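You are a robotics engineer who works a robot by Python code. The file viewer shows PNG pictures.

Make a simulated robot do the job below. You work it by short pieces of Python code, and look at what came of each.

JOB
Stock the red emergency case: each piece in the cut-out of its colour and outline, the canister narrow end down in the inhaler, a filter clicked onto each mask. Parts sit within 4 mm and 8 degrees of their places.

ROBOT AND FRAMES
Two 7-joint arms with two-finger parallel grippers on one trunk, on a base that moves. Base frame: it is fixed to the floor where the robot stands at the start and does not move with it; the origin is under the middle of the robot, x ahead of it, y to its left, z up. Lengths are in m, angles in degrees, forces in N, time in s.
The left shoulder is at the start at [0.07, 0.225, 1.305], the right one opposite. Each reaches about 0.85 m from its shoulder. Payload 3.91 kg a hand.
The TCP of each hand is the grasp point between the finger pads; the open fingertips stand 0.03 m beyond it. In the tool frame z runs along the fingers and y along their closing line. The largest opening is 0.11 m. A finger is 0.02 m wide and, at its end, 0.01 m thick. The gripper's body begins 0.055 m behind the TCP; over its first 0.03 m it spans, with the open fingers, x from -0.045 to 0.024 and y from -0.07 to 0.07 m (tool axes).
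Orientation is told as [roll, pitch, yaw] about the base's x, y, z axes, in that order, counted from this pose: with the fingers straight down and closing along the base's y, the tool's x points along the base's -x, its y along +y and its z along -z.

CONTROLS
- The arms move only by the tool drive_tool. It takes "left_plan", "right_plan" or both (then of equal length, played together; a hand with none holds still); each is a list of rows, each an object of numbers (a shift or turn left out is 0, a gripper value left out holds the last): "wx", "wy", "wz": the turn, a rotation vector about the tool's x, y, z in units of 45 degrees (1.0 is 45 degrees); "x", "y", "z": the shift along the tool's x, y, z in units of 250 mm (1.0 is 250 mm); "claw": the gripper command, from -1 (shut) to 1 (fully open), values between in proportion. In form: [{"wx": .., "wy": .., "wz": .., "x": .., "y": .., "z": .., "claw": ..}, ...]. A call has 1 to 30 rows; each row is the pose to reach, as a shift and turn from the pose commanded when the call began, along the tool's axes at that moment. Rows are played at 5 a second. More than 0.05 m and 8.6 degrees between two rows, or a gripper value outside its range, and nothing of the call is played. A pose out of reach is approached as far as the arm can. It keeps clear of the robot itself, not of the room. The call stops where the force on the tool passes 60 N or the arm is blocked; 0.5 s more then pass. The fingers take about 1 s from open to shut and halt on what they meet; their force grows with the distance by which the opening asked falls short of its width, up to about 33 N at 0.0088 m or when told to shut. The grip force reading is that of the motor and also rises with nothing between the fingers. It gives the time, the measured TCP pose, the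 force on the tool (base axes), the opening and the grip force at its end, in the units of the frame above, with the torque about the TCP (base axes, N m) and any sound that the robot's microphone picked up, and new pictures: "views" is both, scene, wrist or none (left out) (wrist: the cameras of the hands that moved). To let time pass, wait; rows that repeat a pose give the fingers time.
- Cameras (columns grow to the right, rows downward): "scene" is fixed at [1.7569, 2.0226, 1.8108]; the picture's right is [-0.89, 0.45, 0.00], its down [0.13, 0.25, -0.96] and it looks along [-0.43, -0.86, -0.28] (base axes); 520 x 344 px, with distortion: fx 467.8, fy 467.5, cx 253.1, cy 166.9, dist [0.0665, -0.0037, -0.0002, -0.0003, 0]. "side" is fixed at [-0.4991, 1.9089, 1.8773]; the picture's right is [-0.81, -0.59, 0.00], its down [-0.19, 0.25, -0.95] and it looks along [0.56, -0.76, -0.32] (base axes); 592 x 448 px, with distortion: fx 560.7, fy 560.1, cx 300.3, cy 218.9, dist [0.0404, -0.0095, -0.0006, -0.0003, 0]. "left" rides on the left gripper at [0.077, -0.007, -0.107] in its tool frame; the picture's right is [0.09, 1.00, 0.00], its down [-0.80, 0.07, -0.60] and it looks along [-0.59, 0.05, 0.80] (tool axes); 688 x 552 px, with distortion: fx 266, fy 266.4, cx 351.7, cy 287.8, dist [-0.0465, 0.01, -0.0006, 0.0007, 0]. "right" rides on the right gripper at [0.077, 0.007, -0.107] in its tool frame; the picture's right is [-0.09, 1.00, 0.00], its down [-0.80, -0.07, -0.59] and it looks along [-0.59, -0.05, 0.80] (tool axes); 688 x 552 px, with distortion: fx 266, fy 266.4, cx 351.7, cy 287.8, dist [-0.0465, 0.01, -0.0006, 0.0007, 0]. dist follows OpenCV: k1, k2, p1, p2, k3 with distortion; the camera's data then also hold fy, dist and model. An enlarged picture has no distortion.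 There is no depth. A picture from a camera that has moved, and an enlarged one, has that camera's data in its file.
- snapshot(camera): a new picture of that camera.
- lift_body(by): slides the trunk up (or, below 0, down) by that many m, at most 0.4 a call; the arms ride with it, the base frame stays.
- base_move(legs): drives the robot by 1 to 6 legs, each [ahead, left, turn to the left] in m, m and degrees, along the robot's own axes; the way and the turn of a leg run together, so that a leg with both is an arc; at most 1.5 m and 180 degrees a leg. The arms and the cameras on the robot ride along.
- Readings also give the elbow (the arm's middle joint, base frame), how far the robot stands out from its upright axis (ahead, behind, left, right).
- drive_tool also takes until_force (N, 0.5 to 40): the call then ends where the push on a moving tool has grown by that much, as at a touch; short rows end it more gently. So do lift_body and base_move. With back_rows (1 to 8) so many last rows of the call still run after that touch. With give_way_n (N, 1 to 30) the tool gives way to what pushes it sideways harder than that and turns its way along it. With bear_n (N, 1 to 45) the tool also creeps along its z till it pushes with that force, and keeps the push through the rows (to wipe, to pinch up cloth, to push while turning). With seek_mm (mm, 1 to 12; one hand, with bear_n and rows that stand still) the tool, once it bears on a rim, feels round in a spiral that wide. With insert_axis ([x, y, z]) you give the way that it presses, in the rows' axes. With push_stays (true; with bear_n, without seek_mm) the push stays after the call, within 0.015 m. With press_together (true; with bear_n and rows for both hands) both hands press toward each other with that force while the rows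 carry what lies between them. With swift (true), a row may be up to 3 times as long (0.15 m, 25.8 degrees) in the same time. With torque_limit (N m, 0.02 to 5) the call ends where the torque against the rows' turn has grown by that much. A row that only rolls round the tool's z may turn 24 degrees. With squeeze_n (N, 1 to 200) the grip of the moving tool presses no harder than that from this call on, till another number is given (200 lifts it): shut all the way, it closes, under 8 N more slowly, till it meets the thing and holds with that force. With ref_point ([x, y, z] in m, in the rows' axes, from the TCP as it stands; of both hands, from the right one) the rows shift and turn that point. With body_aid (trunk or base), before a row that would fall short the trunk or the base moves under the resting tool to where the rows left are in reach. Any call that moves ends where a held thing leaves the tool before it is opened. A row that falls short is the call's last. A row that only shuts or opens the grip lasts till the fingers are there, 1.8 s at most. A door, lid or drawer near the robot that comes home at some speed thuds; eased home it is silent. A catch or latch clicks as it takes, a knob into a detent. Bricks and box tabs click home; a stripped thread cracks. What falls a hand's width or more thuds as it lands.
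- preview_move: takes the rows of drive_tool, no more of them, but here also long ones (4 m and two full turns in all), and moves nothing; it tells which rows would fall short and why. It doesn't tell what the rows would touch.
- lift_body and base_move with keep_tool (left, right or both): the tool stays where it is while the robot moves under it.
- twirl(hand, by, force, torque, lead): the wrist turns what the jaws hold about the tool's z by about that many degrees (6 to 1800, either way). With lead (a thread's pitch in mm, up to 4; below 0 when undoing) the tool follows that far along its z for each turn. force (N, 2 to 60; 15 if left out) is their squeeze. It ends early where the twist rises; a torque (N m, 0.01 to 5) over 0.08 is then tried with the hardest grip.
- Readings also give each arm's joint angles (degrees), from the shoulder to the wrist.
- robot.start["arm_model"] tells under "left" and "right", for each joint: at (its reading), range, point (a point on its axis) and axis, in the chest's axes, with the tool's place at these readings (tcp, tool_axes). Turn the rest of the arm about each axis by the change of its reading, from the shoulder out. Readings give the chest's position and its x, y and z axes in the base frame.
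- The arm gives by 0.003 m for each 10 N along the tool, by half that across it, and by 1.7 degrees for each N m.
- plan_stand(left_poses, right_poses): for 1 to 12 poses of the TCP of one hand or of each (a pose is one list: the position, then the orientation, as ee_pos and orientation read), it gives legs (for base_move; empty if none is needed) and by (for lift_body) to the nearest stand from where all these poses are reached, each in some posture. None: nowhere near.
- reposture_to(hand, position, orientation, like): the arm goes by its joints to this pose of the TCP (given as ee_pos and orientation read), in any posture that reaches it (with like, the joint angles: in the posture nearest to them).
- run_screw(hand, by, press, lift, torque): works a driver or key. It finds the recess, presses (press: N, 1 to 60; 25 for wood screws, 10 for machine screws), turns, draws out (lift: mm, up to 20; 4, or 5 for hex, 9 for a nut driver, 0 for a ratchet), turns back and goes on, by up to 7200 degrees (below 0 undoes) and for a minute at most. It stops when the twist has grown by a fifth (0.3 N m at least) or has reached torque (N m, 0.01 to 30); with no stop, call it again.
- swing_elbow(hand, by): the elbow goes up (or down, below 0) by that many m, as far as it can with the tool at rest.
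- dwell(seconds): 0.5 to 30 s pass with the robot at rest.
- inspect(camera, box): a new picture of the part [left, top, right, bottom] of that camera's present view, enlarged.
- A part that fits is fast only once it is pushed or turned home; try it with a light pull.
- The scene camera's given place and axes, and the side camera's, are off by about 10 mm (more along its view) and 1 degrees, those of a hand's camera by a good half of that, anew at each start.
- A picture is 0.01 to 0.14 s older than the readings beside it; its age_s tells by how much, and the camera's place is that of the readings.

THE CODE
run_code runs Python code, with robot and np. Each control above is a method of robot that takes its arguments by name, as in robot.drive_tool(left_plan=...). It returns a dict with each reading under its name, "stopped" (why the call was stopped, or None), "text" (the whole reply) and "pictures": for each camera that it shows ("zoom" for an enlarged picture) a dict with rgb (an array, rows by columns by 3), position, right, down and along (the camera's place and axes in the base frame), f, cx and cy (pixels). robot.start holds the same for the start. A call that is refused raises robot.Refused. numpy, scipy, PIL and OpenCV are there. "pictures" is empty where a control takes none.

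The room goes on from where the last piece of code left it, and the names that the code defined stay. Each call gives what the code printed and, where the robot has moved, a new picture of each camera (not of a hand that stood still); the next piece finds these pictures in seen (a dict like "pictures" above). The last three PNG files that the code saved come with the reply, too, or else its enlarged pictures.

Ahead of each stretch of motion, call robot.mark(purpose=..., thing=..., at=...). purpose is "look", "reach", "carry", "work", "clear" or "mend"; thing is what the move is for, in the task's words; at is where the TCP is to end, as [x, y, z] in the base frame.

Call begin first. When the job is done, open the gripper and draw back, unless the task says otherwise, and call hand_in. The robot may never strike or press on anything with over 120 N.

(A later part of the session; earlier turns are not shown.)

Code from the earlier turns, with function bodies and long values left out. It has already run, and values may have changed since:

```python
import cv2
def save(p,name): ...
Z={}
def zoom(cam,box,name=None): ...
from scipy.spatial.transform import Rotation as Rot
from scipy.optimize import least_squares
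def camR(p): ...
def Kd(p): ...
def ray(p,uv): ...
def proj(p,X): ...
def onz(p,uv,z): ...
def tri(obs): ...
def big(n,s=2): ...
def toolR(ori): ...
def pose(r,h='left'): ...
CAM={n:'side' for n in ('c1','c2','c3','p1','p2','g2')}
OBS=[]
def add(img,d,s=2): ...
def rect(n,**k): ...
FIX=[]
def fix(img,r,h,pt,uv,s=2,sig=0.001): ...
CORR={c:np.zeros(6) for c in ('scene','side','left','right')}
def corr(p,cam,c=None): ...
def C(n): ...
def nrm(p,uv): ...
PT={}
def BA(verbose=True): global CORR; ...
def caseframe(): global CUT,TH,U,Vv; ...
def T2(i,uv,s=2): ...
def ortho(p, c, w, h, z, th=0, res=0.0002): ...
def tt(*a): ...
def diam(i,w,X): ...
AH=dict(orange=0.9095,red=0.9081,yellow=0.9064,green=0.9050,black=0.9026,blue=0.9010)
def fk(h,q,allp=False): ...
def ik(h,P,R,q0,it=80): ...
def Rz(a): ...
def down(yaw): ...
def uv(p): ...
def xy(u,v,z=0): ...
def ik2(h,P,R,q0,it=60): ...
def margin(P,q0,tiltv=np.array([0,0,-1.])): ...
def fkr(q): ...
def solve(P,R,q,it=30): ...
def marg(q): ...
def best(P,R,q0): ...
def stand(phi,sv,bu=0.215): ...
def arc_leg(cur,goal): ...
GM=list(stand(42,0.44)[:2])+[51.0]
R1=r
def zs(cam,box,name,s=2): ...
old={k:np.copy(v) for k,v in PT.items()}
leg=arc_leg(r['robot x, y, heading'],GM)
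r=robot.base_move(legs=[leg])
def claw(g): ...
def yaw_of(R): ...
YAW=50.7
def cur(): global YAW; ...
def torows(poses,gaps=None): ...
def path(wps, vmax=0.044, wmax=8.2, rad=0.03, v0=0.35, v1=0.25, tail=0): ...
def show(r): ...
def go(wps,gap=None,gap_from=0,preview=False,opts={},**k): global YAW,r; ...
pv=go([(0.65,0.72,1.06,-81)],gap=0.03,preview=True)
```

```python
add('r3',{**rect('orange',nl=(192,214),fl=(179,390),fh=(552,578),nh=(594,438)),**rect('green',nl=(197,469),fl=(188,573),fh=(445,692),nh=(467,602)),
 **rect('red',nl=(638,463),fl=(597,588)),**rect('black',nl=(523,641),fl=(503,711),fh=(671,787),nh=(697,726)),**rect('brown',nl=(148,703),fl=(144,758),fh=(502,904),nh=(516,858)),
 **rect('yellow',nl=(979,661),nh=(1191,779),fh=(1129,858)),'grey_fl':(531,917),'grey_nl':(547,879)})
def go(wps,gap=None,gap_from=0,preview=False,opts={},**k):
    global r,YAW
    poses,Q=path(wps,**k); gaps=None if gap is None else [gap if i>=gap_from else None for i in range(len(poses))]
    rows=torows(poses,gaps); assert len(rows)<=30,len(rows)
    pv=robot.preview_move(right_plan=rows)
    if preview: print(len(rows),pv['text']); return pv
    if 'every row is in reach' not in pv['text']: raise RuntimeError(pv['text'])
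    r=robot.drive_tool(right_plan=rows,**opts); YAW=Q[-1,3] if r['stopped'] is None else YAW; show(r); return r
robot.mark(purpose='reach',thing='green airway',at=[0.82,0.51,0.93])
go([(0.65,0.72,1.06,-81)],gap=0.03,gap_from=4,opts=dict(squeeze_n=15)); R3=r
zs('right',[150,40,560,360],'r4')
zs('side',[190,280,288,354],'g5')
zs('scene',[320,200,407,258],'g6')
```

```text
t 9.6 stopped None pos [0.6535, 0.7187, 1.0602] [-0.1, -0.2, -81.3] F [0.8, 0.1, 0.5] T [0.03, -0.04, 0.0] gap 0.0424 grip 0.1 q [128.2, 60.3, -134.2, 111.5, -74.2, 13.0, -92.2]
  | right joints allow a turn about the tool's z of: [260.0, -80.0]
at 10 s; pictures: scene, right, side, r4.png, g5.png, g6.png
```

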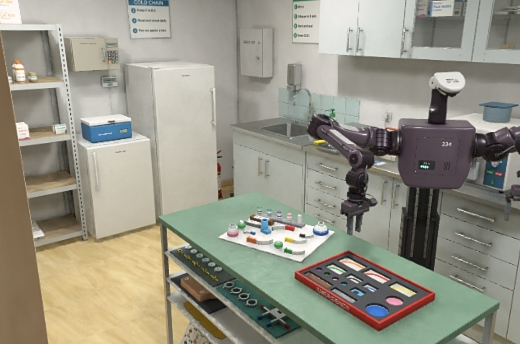

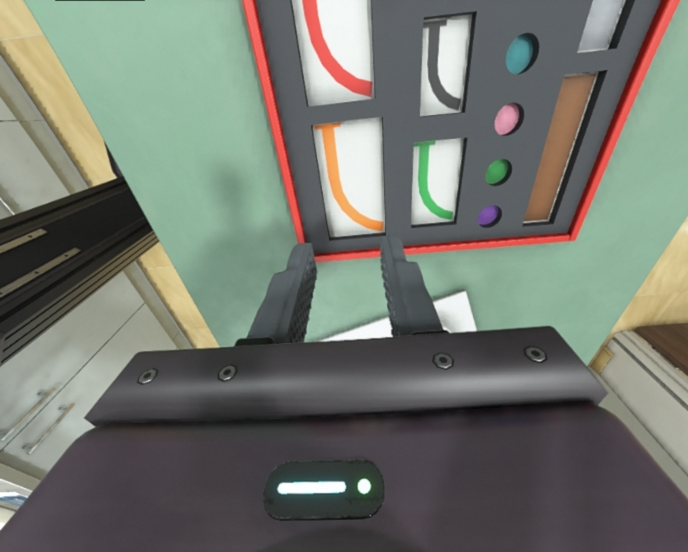

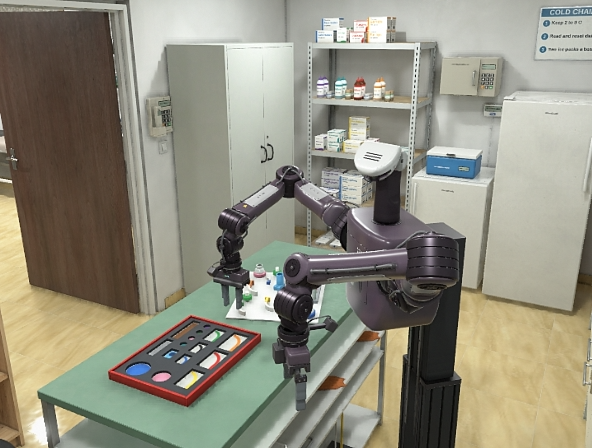

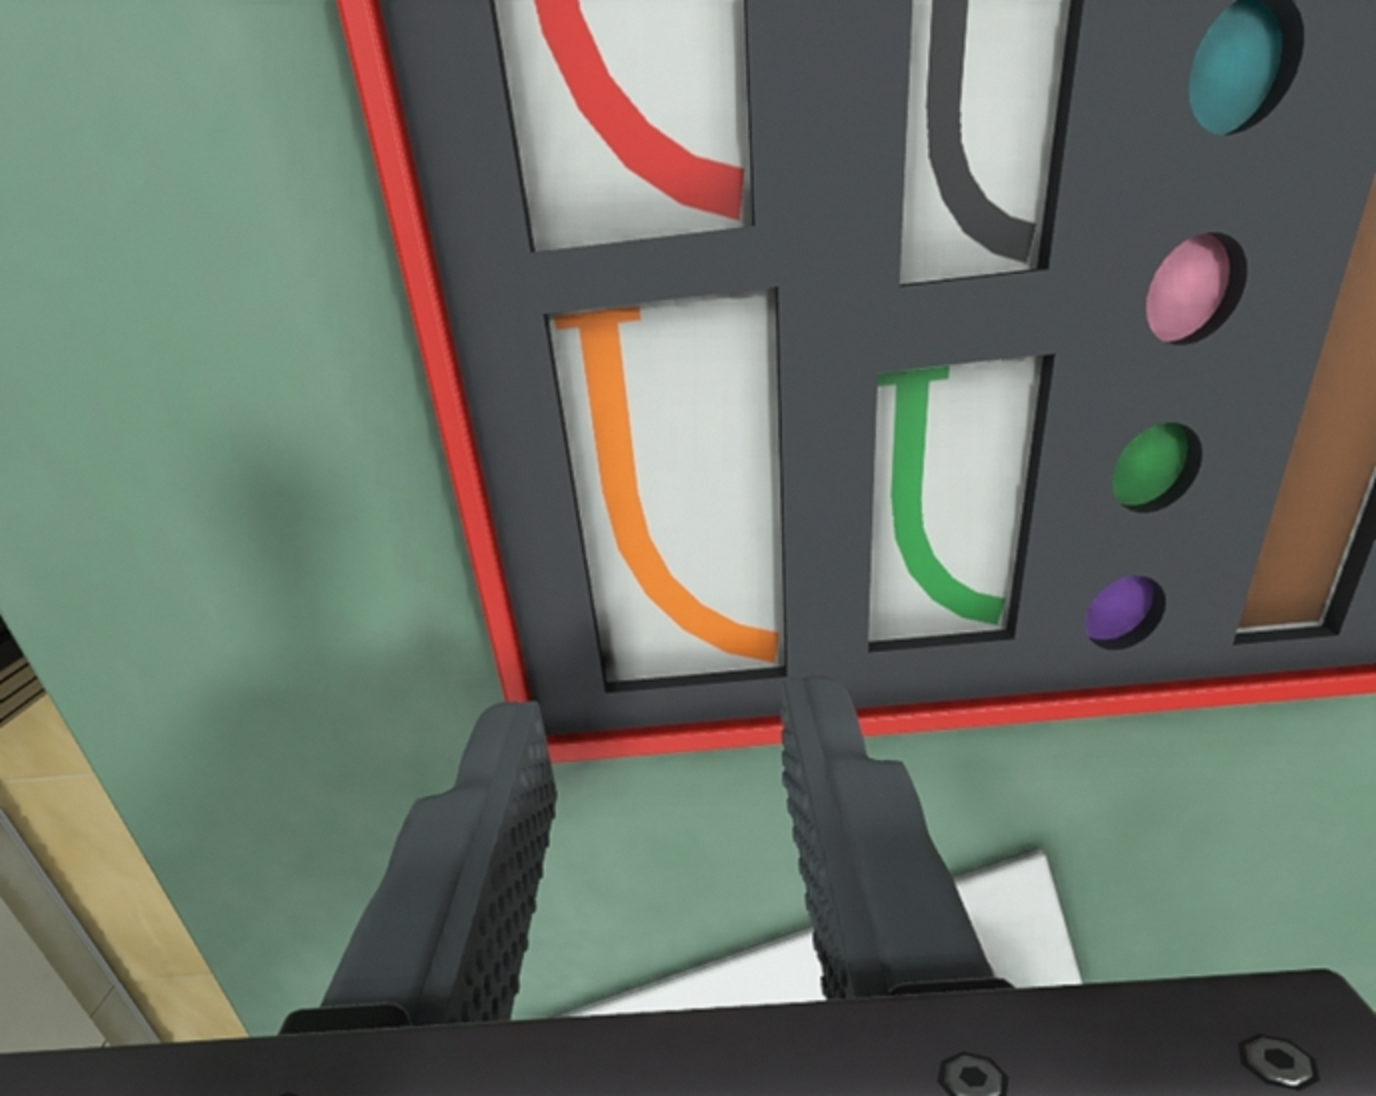

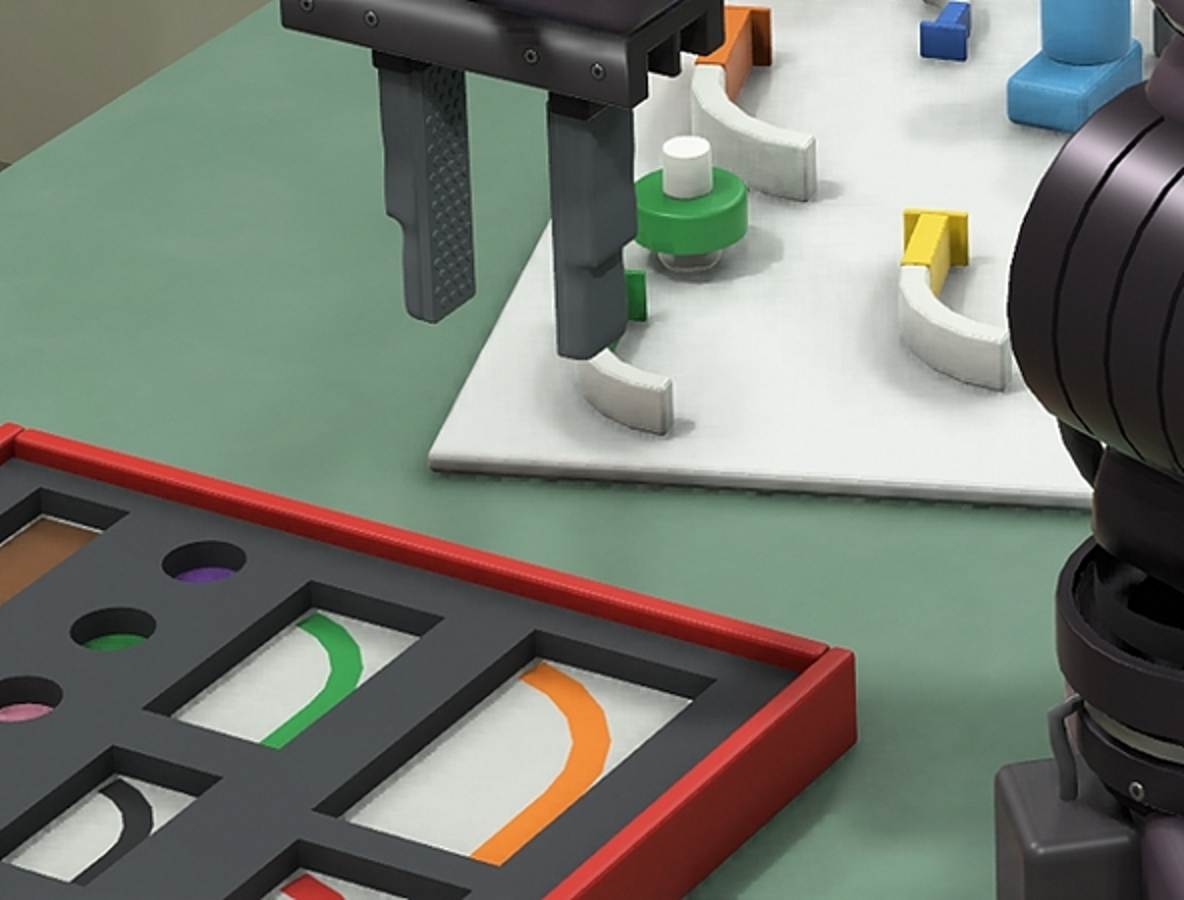

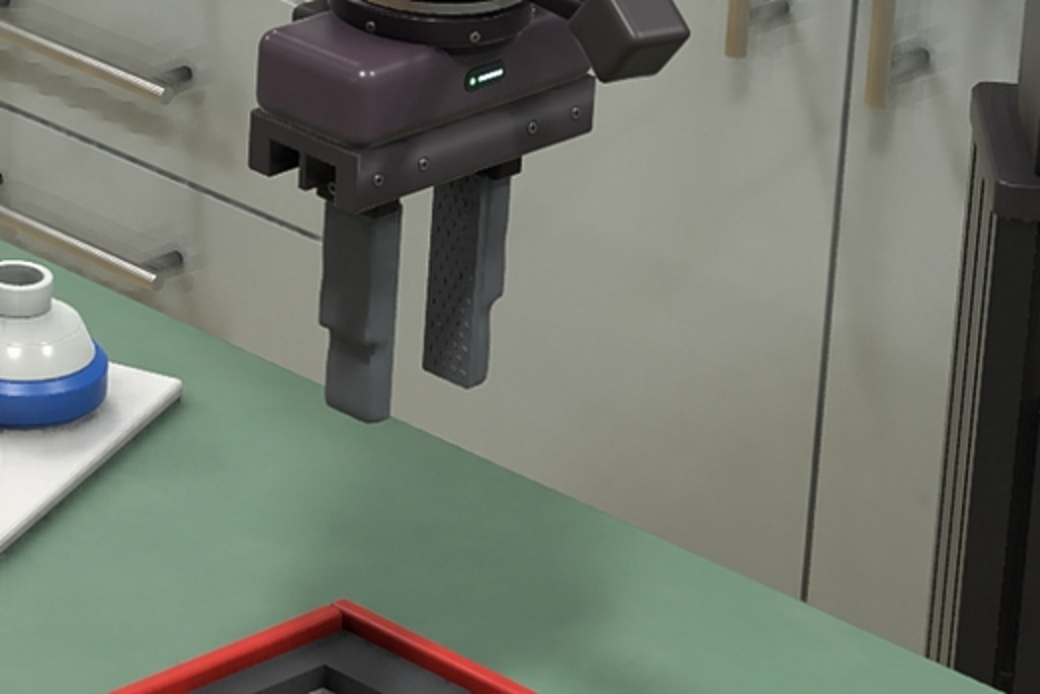

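```python
s=robot.snapshot(camera='right'); print(s['text']); print(s.keys())
p,R=pose(R3,'right')
def intool(img,uvs,z,s=2,rr=None):
    q=C(img); p,R=pose(rr or r,'right'); o,v=ray(q,(np.array(uvs,float)+.5)/s-.5); o=R.T@(o-p); v=R.T@v
    return o+v*(z-o[2])/v[2]
print(intool('r4',(538,703),0.03),intool('r4',(783,680),0.03))
add('r4',{**rect('orange',nh=(544,314),fh=(778,287),nl=(605,692),fl=(787,675)),**rect('green',nh=(877,373),fh=(1056,354),nl=(868,652),fl=(1014,638)),
 **rect('red',nl=(531,251),fl=(755,225)),**rect('black',nl=(901,285),fl=(1049,268)),**rect('brown',nl=(1234,645),fl=(1338,634))})
def BA(verbose=True):
    global CORR
    cams=list(CORR); names=sorted({k for _,k,_ in OBS if sum(1 for o in OBS if o[1]==k)>1})
    obs=[o for o in OBS if o[1] in names]
    X0=np.array([tri([(C(i),a) for i,k,a in obs if k==n])[0] for n in names])
    allo=[(i,a) for i,k,a in obs]+[(i,a) for i,_,a,_ in FIX]
    V=np.array([nrm(Z[i],a) for i,a in allo]); RR=np.array([camR(Z[i]) for i,_ in allo]); PP=np.array([Z[i]['position'] for i,_ in allo])
    ci=np.array([cams.index(CAM[i]) for i,_ in allo]); pi=np.array([names.index(k) for _,k,_ in obs])
    key=lambda i: tuple(np.round(Z[i]['position'],4)) if CAM[i] in('left','right') else None
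    stops=[None]+sorted({key(i) for i,_,_ in obs}-{None}); si=np.array([stops.index(key(i)) for i,_,_ in obs]+[0]*len(FIX)); ns=len(stops)-1
    XF=np.array([f[1] for f in FIX]); sg=np.array([0.0004 for i,_,_ in obs]+[f[3] for f in FIX])
    foam=[j for j,n in enumerate(names) if '_' in n and not n.startswith('x')]
    def geo(x):
        c=x[:24].reshape(4,6); st=np.vstack([np.zeros(6),x[25:25+6*ns].reshape(-1,6)]); X=x[25+6*ns:].reshape(-1,3)
        dR=Rot.from_rotvec(c[:,3:]).as_matrix(); sR=Rot.from_rotvec(st[:,3:]).as_matrix()
        o=PP+np.einsum('nij,nj->ni',RR,c[ci,:3])+st[si,:3]; v=np.einsum('nij,njk,nkl,nl->ni',sR[si],RR,dR[ci],V)
        W=np.vstack([X[pi],XF])-o
        return c,X,W-v*np.sum(W*v,1,keepdims=True),st
    def f(x):
        c,X,e,st=geo(x)
        pr=c/np.array([[.01,.01,.02]+[.015]*3]*2+[[.005,.005,.01]+[.008]*3]*2)
        return np.concatenate([(e/sg[:,None]).ravel(),pr.ravel(),(X[foam,2]-x[24])/0.0003,(st[1:]/np.array([.001]*3+[.002]*3)).ravel()])
    x=np.concatenate([np.concatenate([CORR[c] for c in cams]),[0.904],np.zeros(6*ns),X0.ravel()])
    s=least_squares(f,x,x_scale=0.001,loss='soft_l1',f_scale=2)
    c,X,e,st=geo(s.x)
    for j,cm in enumerate(cams): CORR[cm]=c[j].copy()
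    PT.update({n:X[j] for j,n in enumerate(names)}); PT['zfoam']=s.x[24]
    if verbose:
        for cm in cams: print(cm,CORR[cm][:3]*1000,np.degrees(CORR[cm][3:]))
        for j in range(1,ns+1): print('stop',np.array(stops[j]),(st[j,:3]*1000).round(1),np.degrees(st[j,3:]).round(2))
        en=np.linalg.norm(e,axis=1)*1000
        print('zfoam',s.x[24],'rms',np.sqrt(np.mean(en**2)))
        print('big',[(obs[j][0],obs[j][1],round(en[j],1)) for j in range(len(obs)) if en[j]>1.0])
        print('fix',[(FIX[j][0],(e[len(obs)+j]*1000).round(1).tolist()) for j in range(len(FIX))])
BA();caseframe()
print(tri([T2('g5',(432,323)),T2('g6',(383,420))]),tri([T2('g5',(556,355)),T2('g6',(469,388))]))
```

```text
taken
dict_keys(['stopped', 'text', 'taken', 'pictures'])
[ 0.008  -0.0188  0.03  ] [0.0084 0.0227 0.03  ]
scene [-7.2024  2.785   7.84  ] [-0.7518  0.4304  0.4563]
side [-0.2297  1.4469  4.7585] [ 0.0688 -0.0542  0.1084]
left [ 1.1934 -5.6748 10.7183] [-0.1073  0.3212  0.367 ]
right [ 3.4336 -0.7997  7.0036] [ 0.2822 -0.0187  0.2409]
stop [0.3012 0.2717 1.2437] [-0.9 -0.3  0.9] [ 0.02  0.   -0.01]
stop [0.362  0.863  1.2485] [ 0.8 -0.5  1.3] [ 0.02 -0.08 -0.04]
stop [ 0.3657 -0.0048  1.2491] [1.5 0.5 0. ] [ 0.    0.   -0.02]
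stop [0.4563 0.3423 1.2497] [0.7 0.4 0.5] [0.04 0.02 0.03]
stop [0.6495 0.7945 1.1674] [-1.4  0.2  0.7] [-0.02  0.05  0.01]
zfoam 0.9033586684749272 rms 0.41171697041808425
big [('l_b', 'black_fh', np.float64(2.1))]
fix [('g3', [-0.3, 0.5, -0.3]), ('g3', [0.4, 0.6, 0.0]), ('g3', [-0.6, -0.3, -0.5]), ('g3', [1.0, -0.7, 0.3]), ('g1', [0.3, -0.3, 0.3]), ('g1', [0.3, -0.2, -0.2]), ('g1', [-0.4, -0.2, 1.3]), ('g2', [0.8, 0.4, 0.1]), ('g2', [1.0, 0.4, 0.4]), ('g2', [-0.1, 0.3, -0.9]), ('r1', [-0.8, 0.3, -0.6]), ('r1', [-0.2, 0.7, -0.3]), ('r1', [-0.5, -0.4, -0.4]), ('r1', [0.4, -0.2, 0.1]), ('g4', [-0.8, 0.1, 1.1]), ('g4', [-0.4, -0.3, 1.4])]
orange uv 0.7619 0.6087 size 60.4 107.9
red uv 0.759 0.7255 size 55.4 99.1
yellow uv 0.7589 0.8402 size 50.8 89.5
green uv 0.8417 0.6006 size 46.3 80.0
black uv 0.8418 0.6905 size 36.4 61.1
blue uv 0.842 0.7653 size 32.2 52.2
inh uv 0.8988 0.7582 size 32.7 50.9
brown uv 0.9515 0.6155 size 32.4 127.4
grey uv 0.9547 0.7433 size 28.5 102.7
TH 9.079689114021518
(array([0.6725, 0.73  , 1.0303]), [0.0, 0.0]) (array([0.6328, 0.7243, 1.0305]), [0.0, 0.0])
at 10 s; pictures: none, as the robot has not moved
```

```python
print(intool('r4',(538,703),0.03),intool('r4',(783,680),0.03))
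def grid(im,res,step=0.01,col=(255,0,255)):
    im=im.copy();H,W=im.shape[:2];ov=im.copy()
    for k in range(-30,31):
        j=int(round(W/2+k*step/res));i=int(round(H/2+k*step/res))
        if 0<=j<W: cv2.line(ov,(j,0),(j,H),col,1); cv2.putText(im,str(int(round(k*step*1000))),(j+2,12),0,0.4,(255,255,0),1);cv2.putText(ov,str(int(round(k*step*1000))),(j+2,12),0,0.4,(255,255,0),1)
        if 0<=i<H: cv2.line(ov,(0,i),(W,i),col,1); cv2.putText(im,str(int(round(k*step*1000))),(2,i-2),0,0.4,(255,255,0),1);cv2.putText(ov,str(int(round(k*step*1000))),(2,i-2),0,0.4,(255,255,0),1)
    return cv2.addWeighted(im,0.65,ov,0.35,0)
ZF=PT['zfoam']; ZFL=ZF-0.0097
def box(im,res,du,dv,col=(0,255,255),c=(0,0)):
    H,W=im.shape[:2]; cv2.rectangle(im,(int(round(W/2+(c[1]-dv/2)/res)),int(round(H/2+(c[0]-du/2)/res))),(int(round(W/2+(c[1]+dv/2)/res)),int(round(H/2+(c[0]+du/2)/res))),col,1)
ims=[]
for n in ('orange','green'):
    im,_=ortho(C('r4'),CUT[n]['c'],0.12,0.068,ZFL,9,0.0001); im=grid(im,0.0001); box(im,0.0001,CUT[n]['du'],CUT[n]['dv']); ims.append(im)
save(np.vstack(ims),'o1.png')
```

```text
[ 0.008  -0.0191  0.03  ] [0.0084 0.0225 0.03  ]
at 10 s; pictures: o1.png
```

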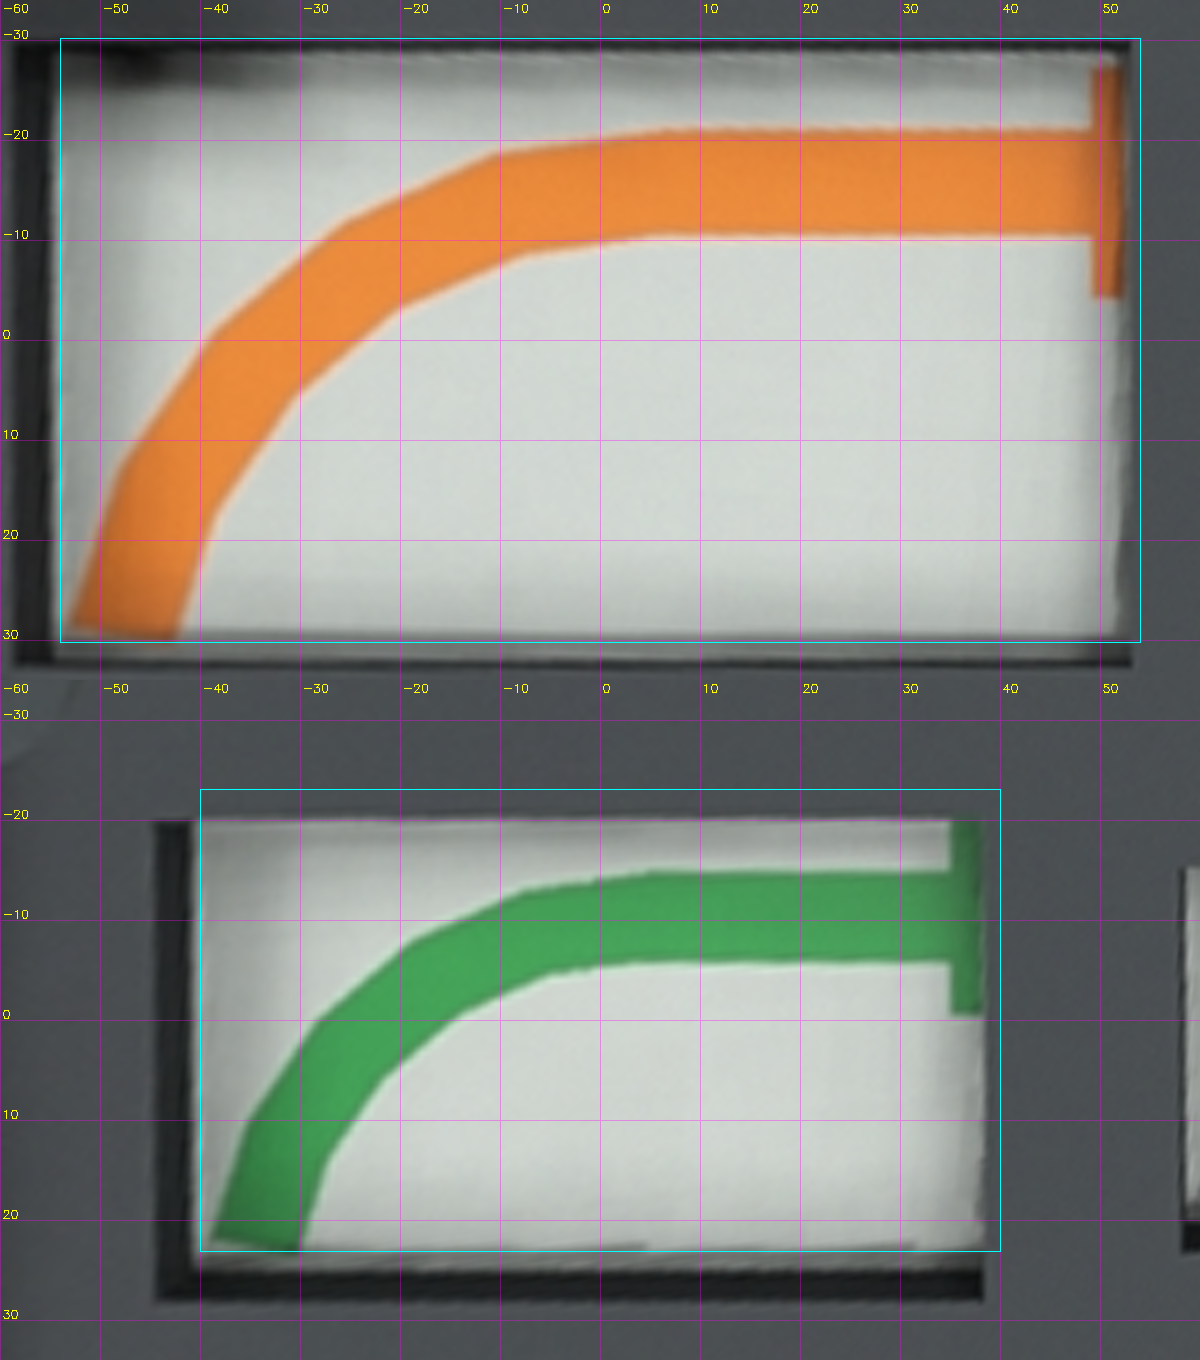

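```python
print([intool('r1',a,0.03,rr=R1) for a in ((500,529),(539,635),(1256,465),(1240,578))])
SZ=dict(blue=50,black=60,green=80,yellow=90,red=100,orange=110)
def awdim(n):
    s=SZ[n]; return dict(t=(9+(s-80)*.05)/1e3,wf=(19.8+(s-80)*.107)/1e3,Ls=0.4*s/1e3,R=0.483*s/1e3,h=(7+0.135*s)/1e3)
def awpoly(n):
    # (du,dv) from the middle of the flange's outer face, as it lies in the case
    d=awdim(n); t=d['t']/2; w=d['wf']/2; f=0.003; v0=-f-d['Ls']; R=d['R']; an=np.linspace(0,1.42,6)
    arc=lambda k:[(R-(R+k)*np.cos(a),v0-(R+k)*np.sin(a)) for a in an]
    return np.array([(-w,0),(-w,-f),(-t,-f)]+arc(t)+arc(-t)[::-1]+[(t,-f),(w,-f),(w,0)])
for n in SZ:
    P=awpoly(n); print(n,((np.array([CUT[n]['du'],CUT[n]['dv']])-np.ptp(P,axis=0))*500).round(2))
def place2(P,F,th,z):
    a=np.radians(th); return np.array([F[0],F[1],z])+P[:,:1]*np.array([np.cos(a),np.sin(a),0])+P[:,1:]*np.array([-np.sin(a),np.cos(a),0])
def draw(im,c,th,res,X,col=(255,0,0),closed=True):
    a=np.radians(th); H,W=im.shape[:2]; d=X[:,:2]-np.array(c[:2])
    q=np.stack([W/2+d@np.array([-np.sin(a),np.cos(a)])/res,H/2+d@np.array([np.cos(a),np.sin(a)])/res],1)
    cv2.polylines(im,[np.round(q*16).astype(np.int32)],closed,col,1,cv2.LINE_AA,4)
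ZS=0.887
def mid(*a): return np.mean([tri([T2(*x),T2(*y)])[0] for x,y in a],0)
FL=dict(orange=mid((('p1',(149,295)),('p3',(411,426))),(('p1',(216,296)),('p3',(445,407)))),red=mid((('p1',(700,486)),('p4',(493,230))),(('p1',(768,486)),('p4',(513,218)))),
 yellow=mid((('p1',(349,499)),('p4',(391,358))),(('p1',(413,501)),('p4',(418,341)))),green=mid((('p1',(30,557)),('p4',(384,491))),(('p1',(91,559)),('p4',(411,474)))),
 black=mid((('p1',(561,569)),('p4',(566,317))),(('p1',(616,569)),('p4',(582,301)))),blue=mid((('p1',(366,315)),('p3',(493,369))),(('p1',(412,316)),('p3',(518,359)))))
AT=dict(orange=210,red=36.5,yellow=209.5,green=210.5,black=215,blue=27)
for n in FL: print(n,FL[n],'model top',round(ZS+awdim(n)['h'],4))
def awsheet(srcs):
    rows=[]
    for src in srcs:
        row=[]
        for n in AH:
            s=src if src!='sc' else ('p3' if n in('orange','blue','red') else 'p4')
            z=ZS+awdim(n)['h']; X=place2(awpoly(n),FL[n],AT[n],z); c=(X.max(0)+X.min(0))/2
            im,_=ortho(C(s),c,0.12,0.066,z,30,0.00025); draw(im,c,30,0.00025,X); row.append(im)
        rows+=[np.hstack(row[:3]),np.hstack(row[3:])]
    save(np.vstack(rows[0::2]+rows[1::2]),'aw.png')
awsheet(['p1','sc'])
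```

```text
[array([ 0.009 , -0.0559,  0.03  ]), array([-0.0101, -0.0559,  0.03  ]), array([0.0092, 0.0554, 0.03  ]), array([-0.0096,  0.0552,  0.03  ])]
blue [1.42 0.79]
black [1.16 0.77]
green [1.42 1.19]
yellow [1.35 1.39]
red [1.33 1.69]
orange [1.47 1.6 ]
orange [0.9172 0.3312 0.9099] model top 0.9089
red [0.68   0.3355 0.9094] model top 0.9075
yellow [0.7677 0.4066 0.9066] model top 0.9062
green [0.8246 0.4954 0.9055] model top 0.9048
black [0.6892 0.3998 0.9028] model top 0.9021
blue [0.8623 0.2878 0.9012] model top 0.9008
at 10 s; pictures: aw.png
```

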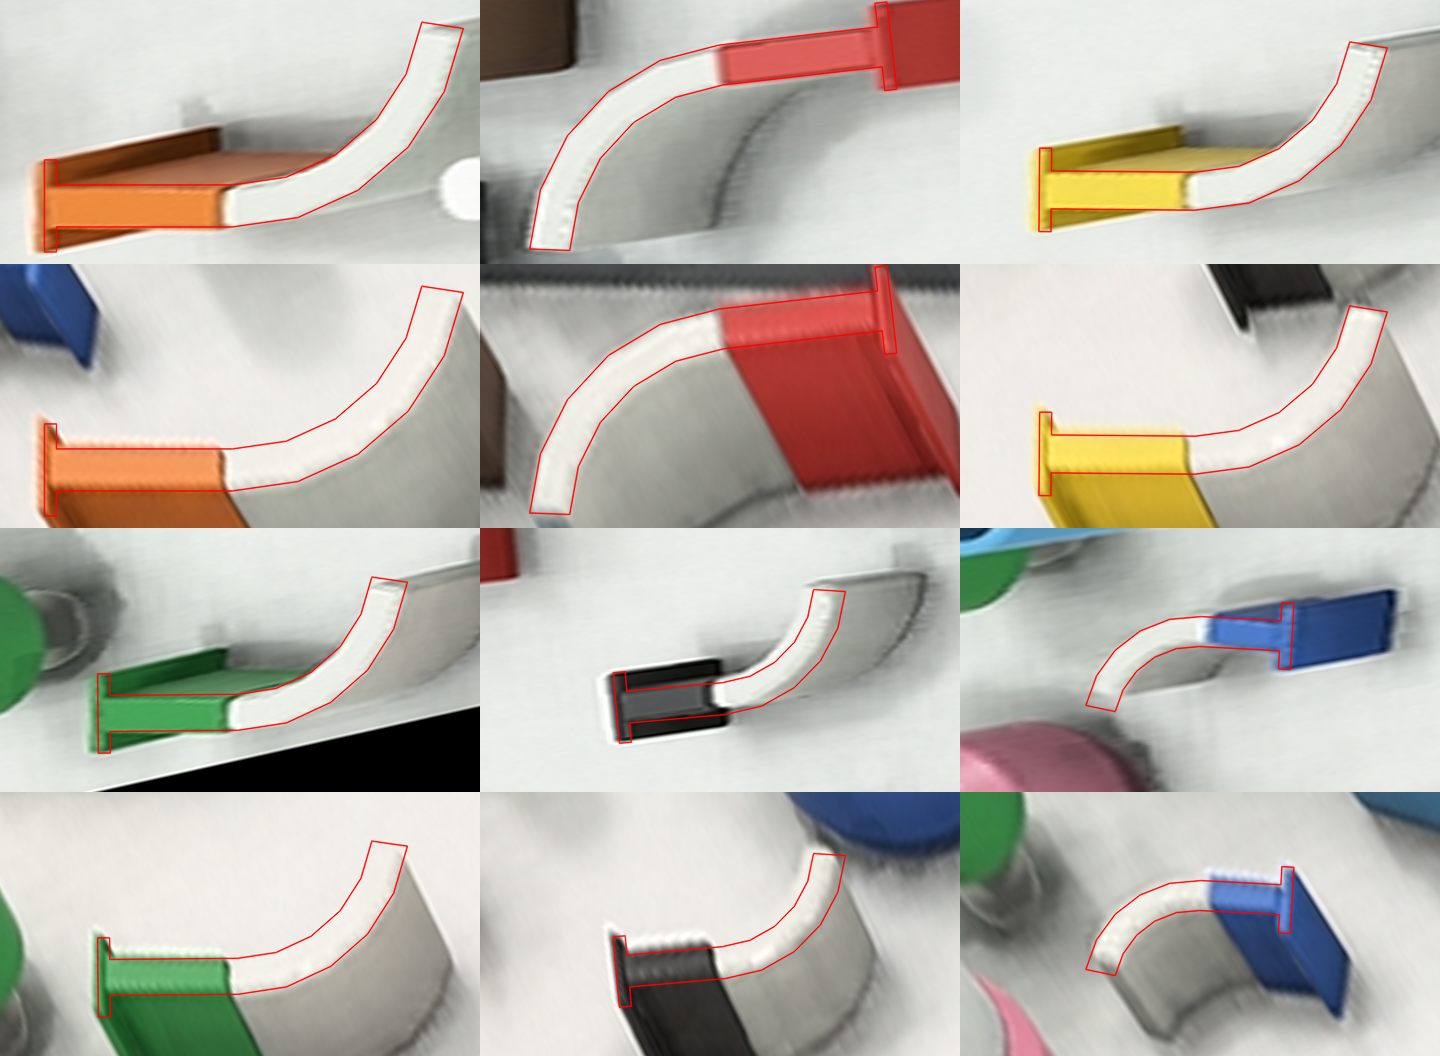

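```python
def awdim(n):
    s=SZ[n]; return dict(t=(9+(s-80)*.05)/1e3,wf=(19.8+(s-80)*.107)/1e3,Ls=(0.427*s-2.6)/1e3,R=0.483*s/1e3,h=(7+0.135*s)/1e3)
ZS=0.8875
def dirv(a): return np.array([np.cos(np.radians(a)),np.sin(np.radians(a)),0])
for n in FL:
    FL[n]=FL[n]+dirv(AT[n]+90)*(0.0012 if AT[n]>100 else 0.0003)
GO=dict(orange=0.033,red=0.030,yellow=0.026,green=0.022,black=0.0155,blue=0.0148)   # grip point from the flange's outer face
def awgrip(n): return FL[n]-dirv(AT[n]+90)*GO[n]
g=awgrip('green'); print(g)
robot.mark(purpose='reach',thing='green airway',at=[float(g[0]),float(g[1]),0.928])
go([(g[0],g[1],0.962,AT['green']-450)],gap=0.026,opts=dict(squeeze_n=200)); R4=r
zs('right',[230,90,480,350],'h')
def ov(img,X,z,c,w=0.13,h=0.08,res=0.00012,th=None,extra=[]):
    im,f=ortho(C(img),c,w,h,z,th,res); im=grid(im,res)
    for x in X: draw(im,c,th,res,x)
    for x in extra: draw(im,c,th,res,x,(0,255,255))
    return im
def awview(n,img='h'):
    z=ZS+awdim(n)['h']; X=place2(awpoly(n),FL[n],AT[n],z); c=awgrip(n)-dirv(AT[n]+90)*0.02+dirv(AT[n])*0.012
    return ov(img,[X],z,c,th=AT[n])
save(awview('green'),'o1.png')
```

```text
[0.814  0.5133 0.9055]
t 15.5 stopped None pos [0.8145, 0.5139, 0.9614] [0.0, -0.4, 121.1] F [0.0, -0.1, 0.7] T [0.04, 0.01, 0.02] gap 0.0259 grip 0.0 q [114.7, 86.2, -131.1, 82.1, -73.6, 4.1, 15.5]
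  | right joints allow a turn about the tool's z of: [150.0, -180.0]
at 16 s; pictures: scene, right, side, h.png, o1.png
```

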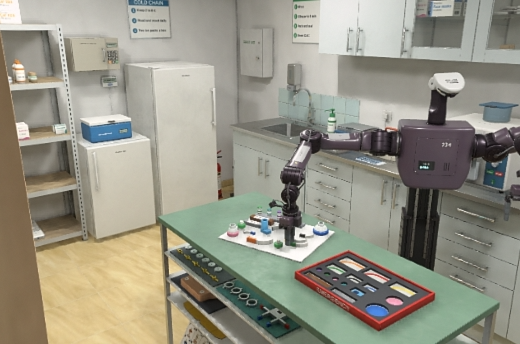

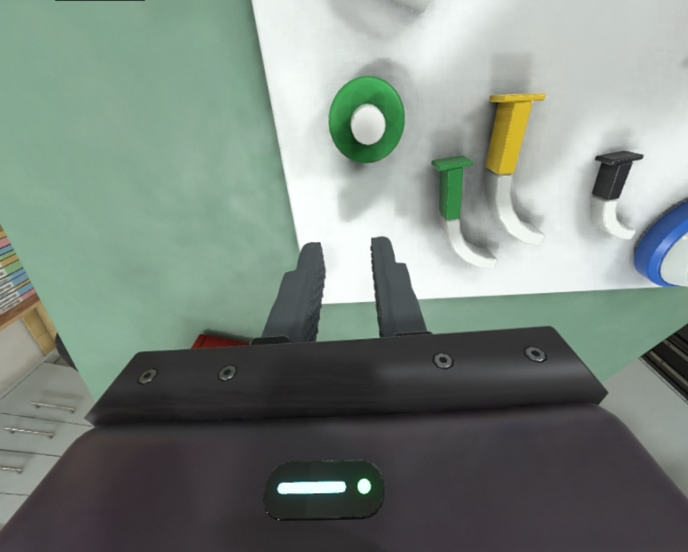

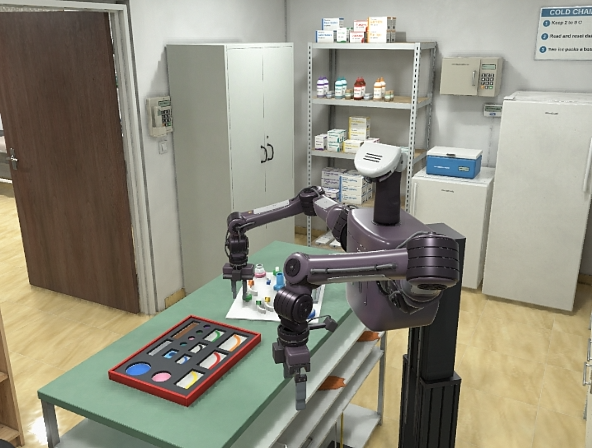

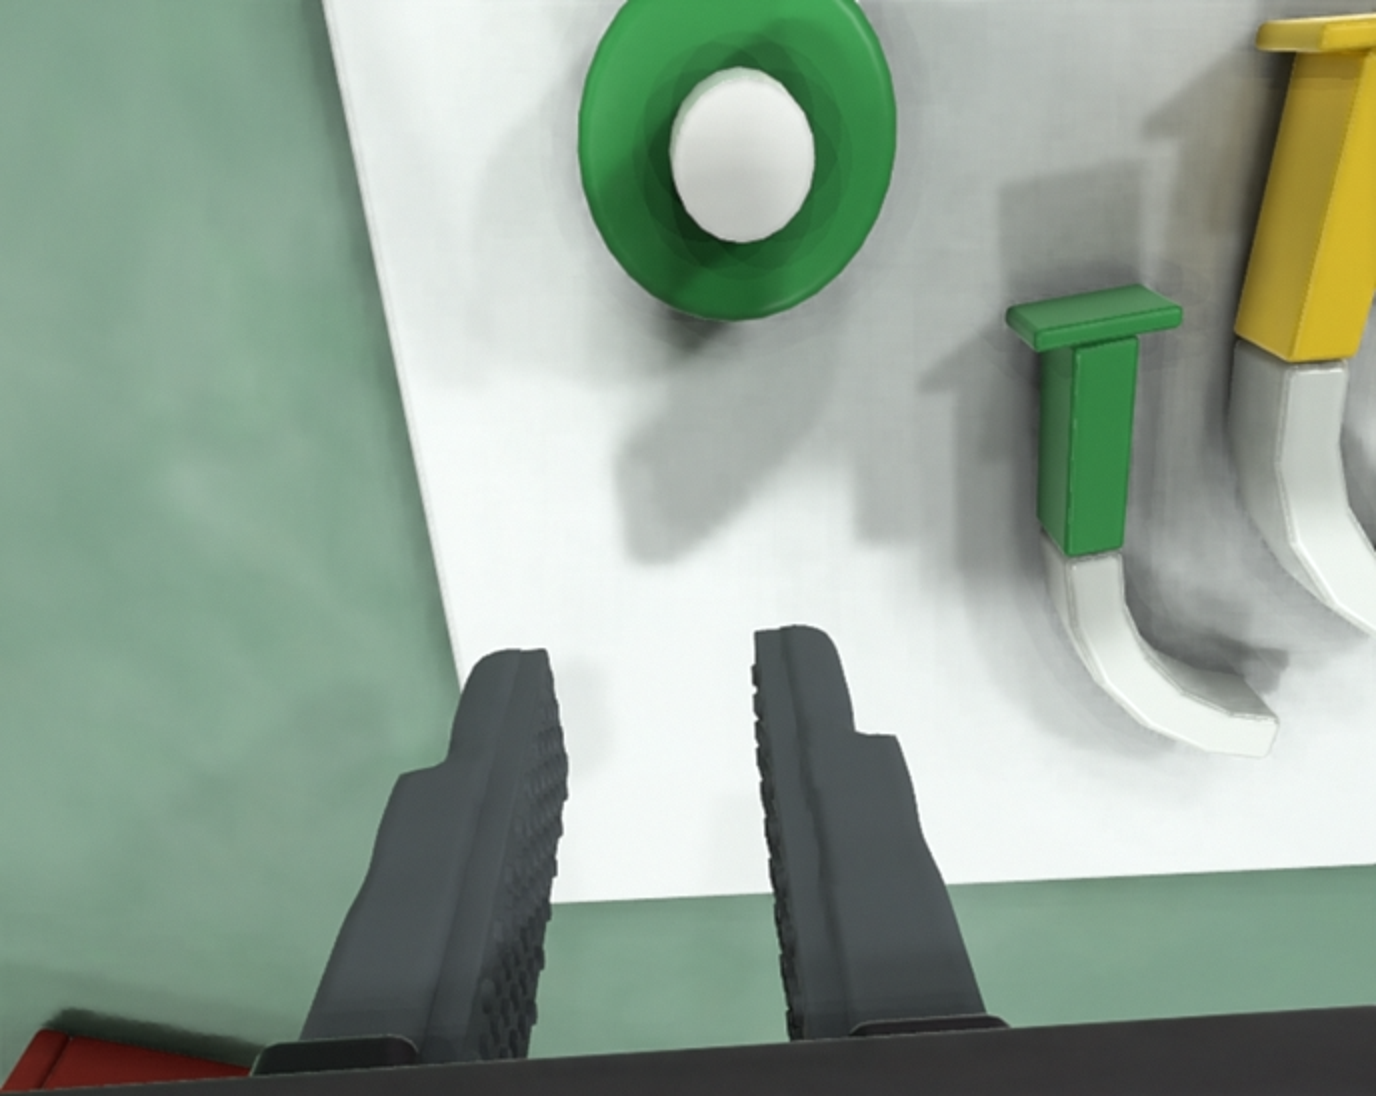

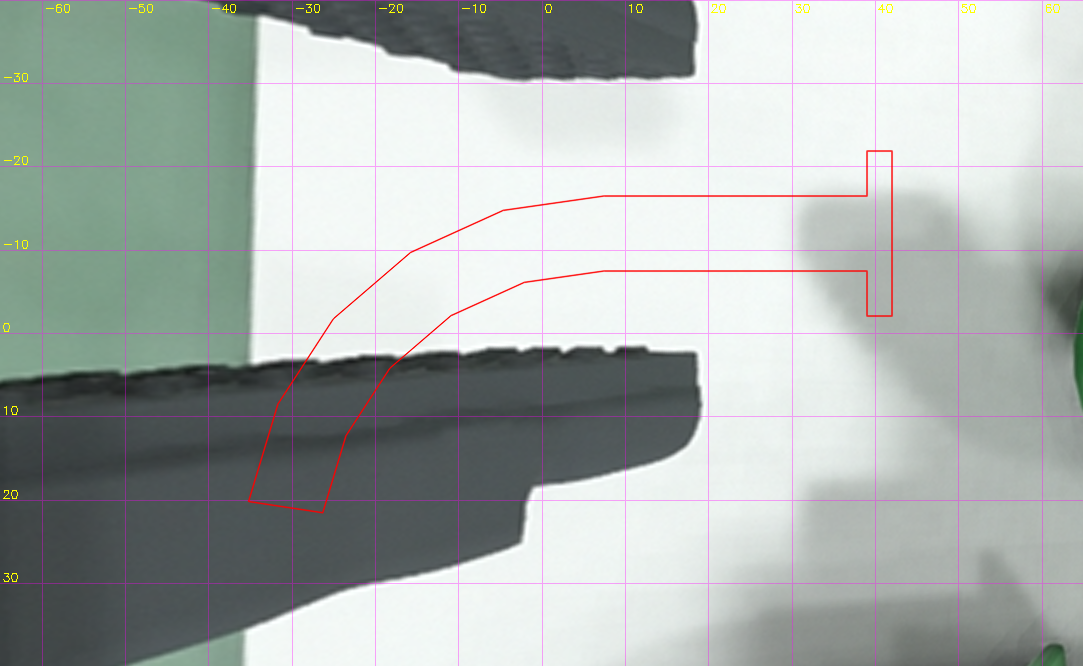

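```python
print(r['text'])
zs('scene',[212,202,299,260],'p3b');zs('scene',[252,208,339,266],'p4b');zs('right',[320,60,688,320],'h')
```

```text
t: 15.5
left_ee_pos: [0.154, 1.0501, 1.1349]
left_orientation: [0.0, 0.1, 50.6]
left_contact_force: [-0.2, -0.6, 0.4]
left_torque: [-0.02, -0.02, 0.0]
left_finger_gap: 0.11
left_grasp_force: 0.0
left_joint angles: [-21.0, 127.1, 28.9, 128.4, -69.1, 28.0, 149.9]
left_elbow: [-0.1267, 0.9903, 1.4741]
right_ee_pos: [0.8145, 0.5139, 0.9614]
right_orientation: [0.0, -0.4, 121.1]
right_contact_force: [0.0, -0.1, 0.7]
right_torque: [0.04, 0.01, 0.02]
right_finger_gap: 0.0259
right_grasp_force: 0.0
right_joint angles: [114.7, 86.2, -131.1, 82.1, -73.6, 4.1, 15.5]
right_elbow: [0.601, 0.3342, 1.3039]
right joints allow a turn about the tool's z of: [150.0, -180.0]
trunk travel left (down, up): [-0.8, 0.14]
robot x, y, heading: [0.1251, 0.5802, 50.5]
stands out: [0.443, 0.265, 0.537, 0.672]
chest position: [0.1315, 0.5833, 1.3022]
chest axes: [[0.634, 0.7733, -0.0029], [-0.7733, 0.634, 0.001], [0.0026, 0.0016, 1.0]]
at 16 s; pictures: p3b.png, p4b.png, h.png
```

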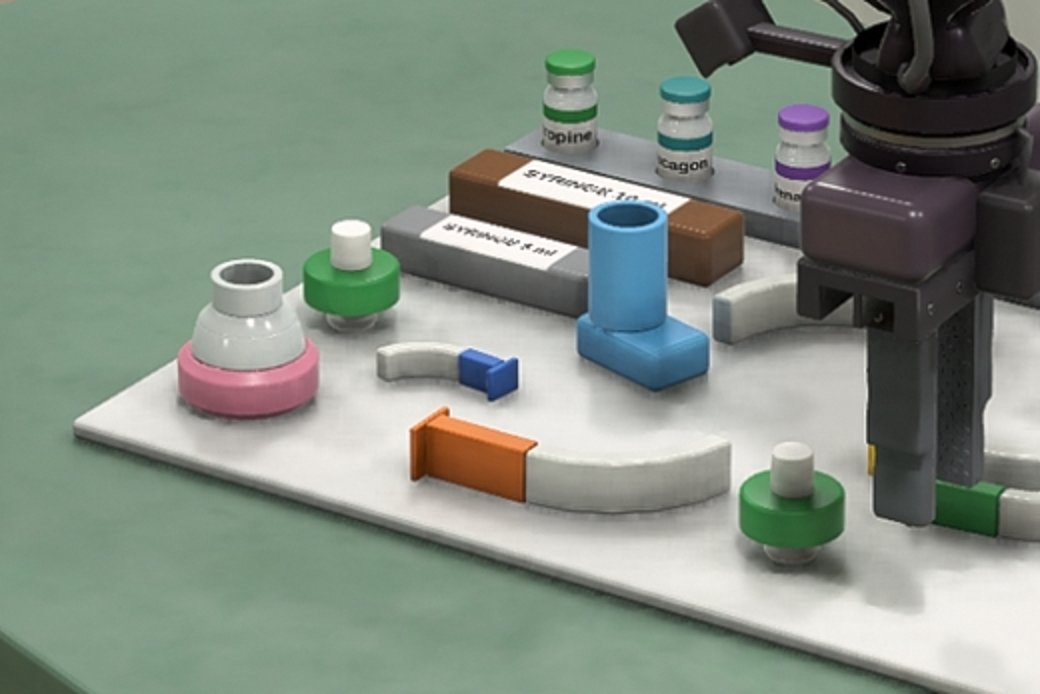

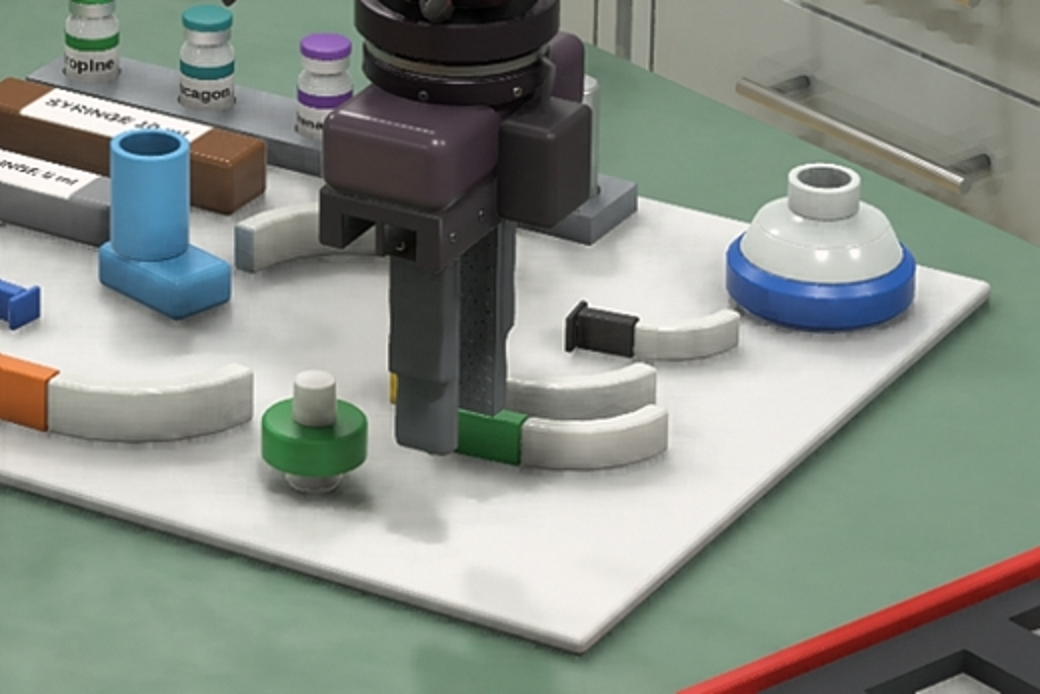

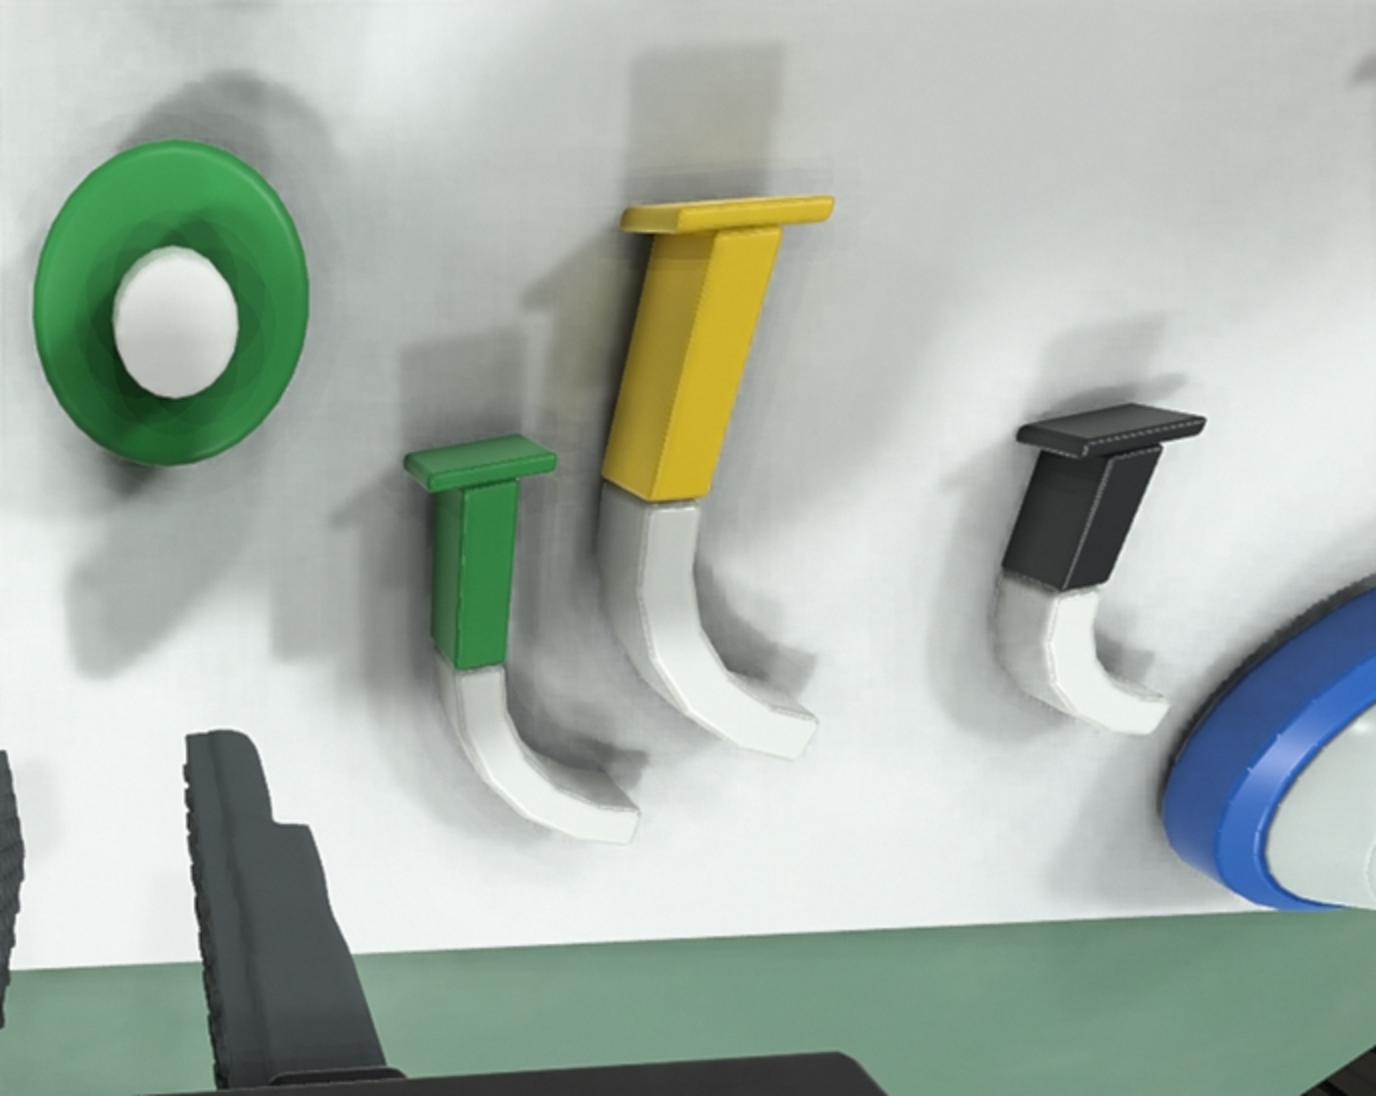

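```python
zt=ZS+awdim('green')['h']
def px(img,a,z,s=2): return onz(C(img),(np.array(a,float)+.5)/s-.5,z)
a=px('h',(488,483),zt); b=px('h',(479,667),zt); print(a,b,np.degrees(np.arctan2(*(a-b)[1::-1]))-90+360)
AT['green']=210.5; FL['green']=a+dirv(AT['green']+90)*0.0033
X=[place2(awpoly(n),FL[n],AT[n],zt) for n in ('green','yellow','black')]
c=awgrip('green')+dirv(210)*0.045
save(ov('h',X,zt,c,w=0.15,h=0.15,res=0.00013,th=210),'o1.png')
print('pad',intool('h',(187,735),0.03))
```

```text
[0.7789 0.4494 0.9053] [0.761  0.4739 0.9053] 216.07947196314421
pad [0.0115 0.0143 0.03  ]
at 16 s; pictures: o1.png
```

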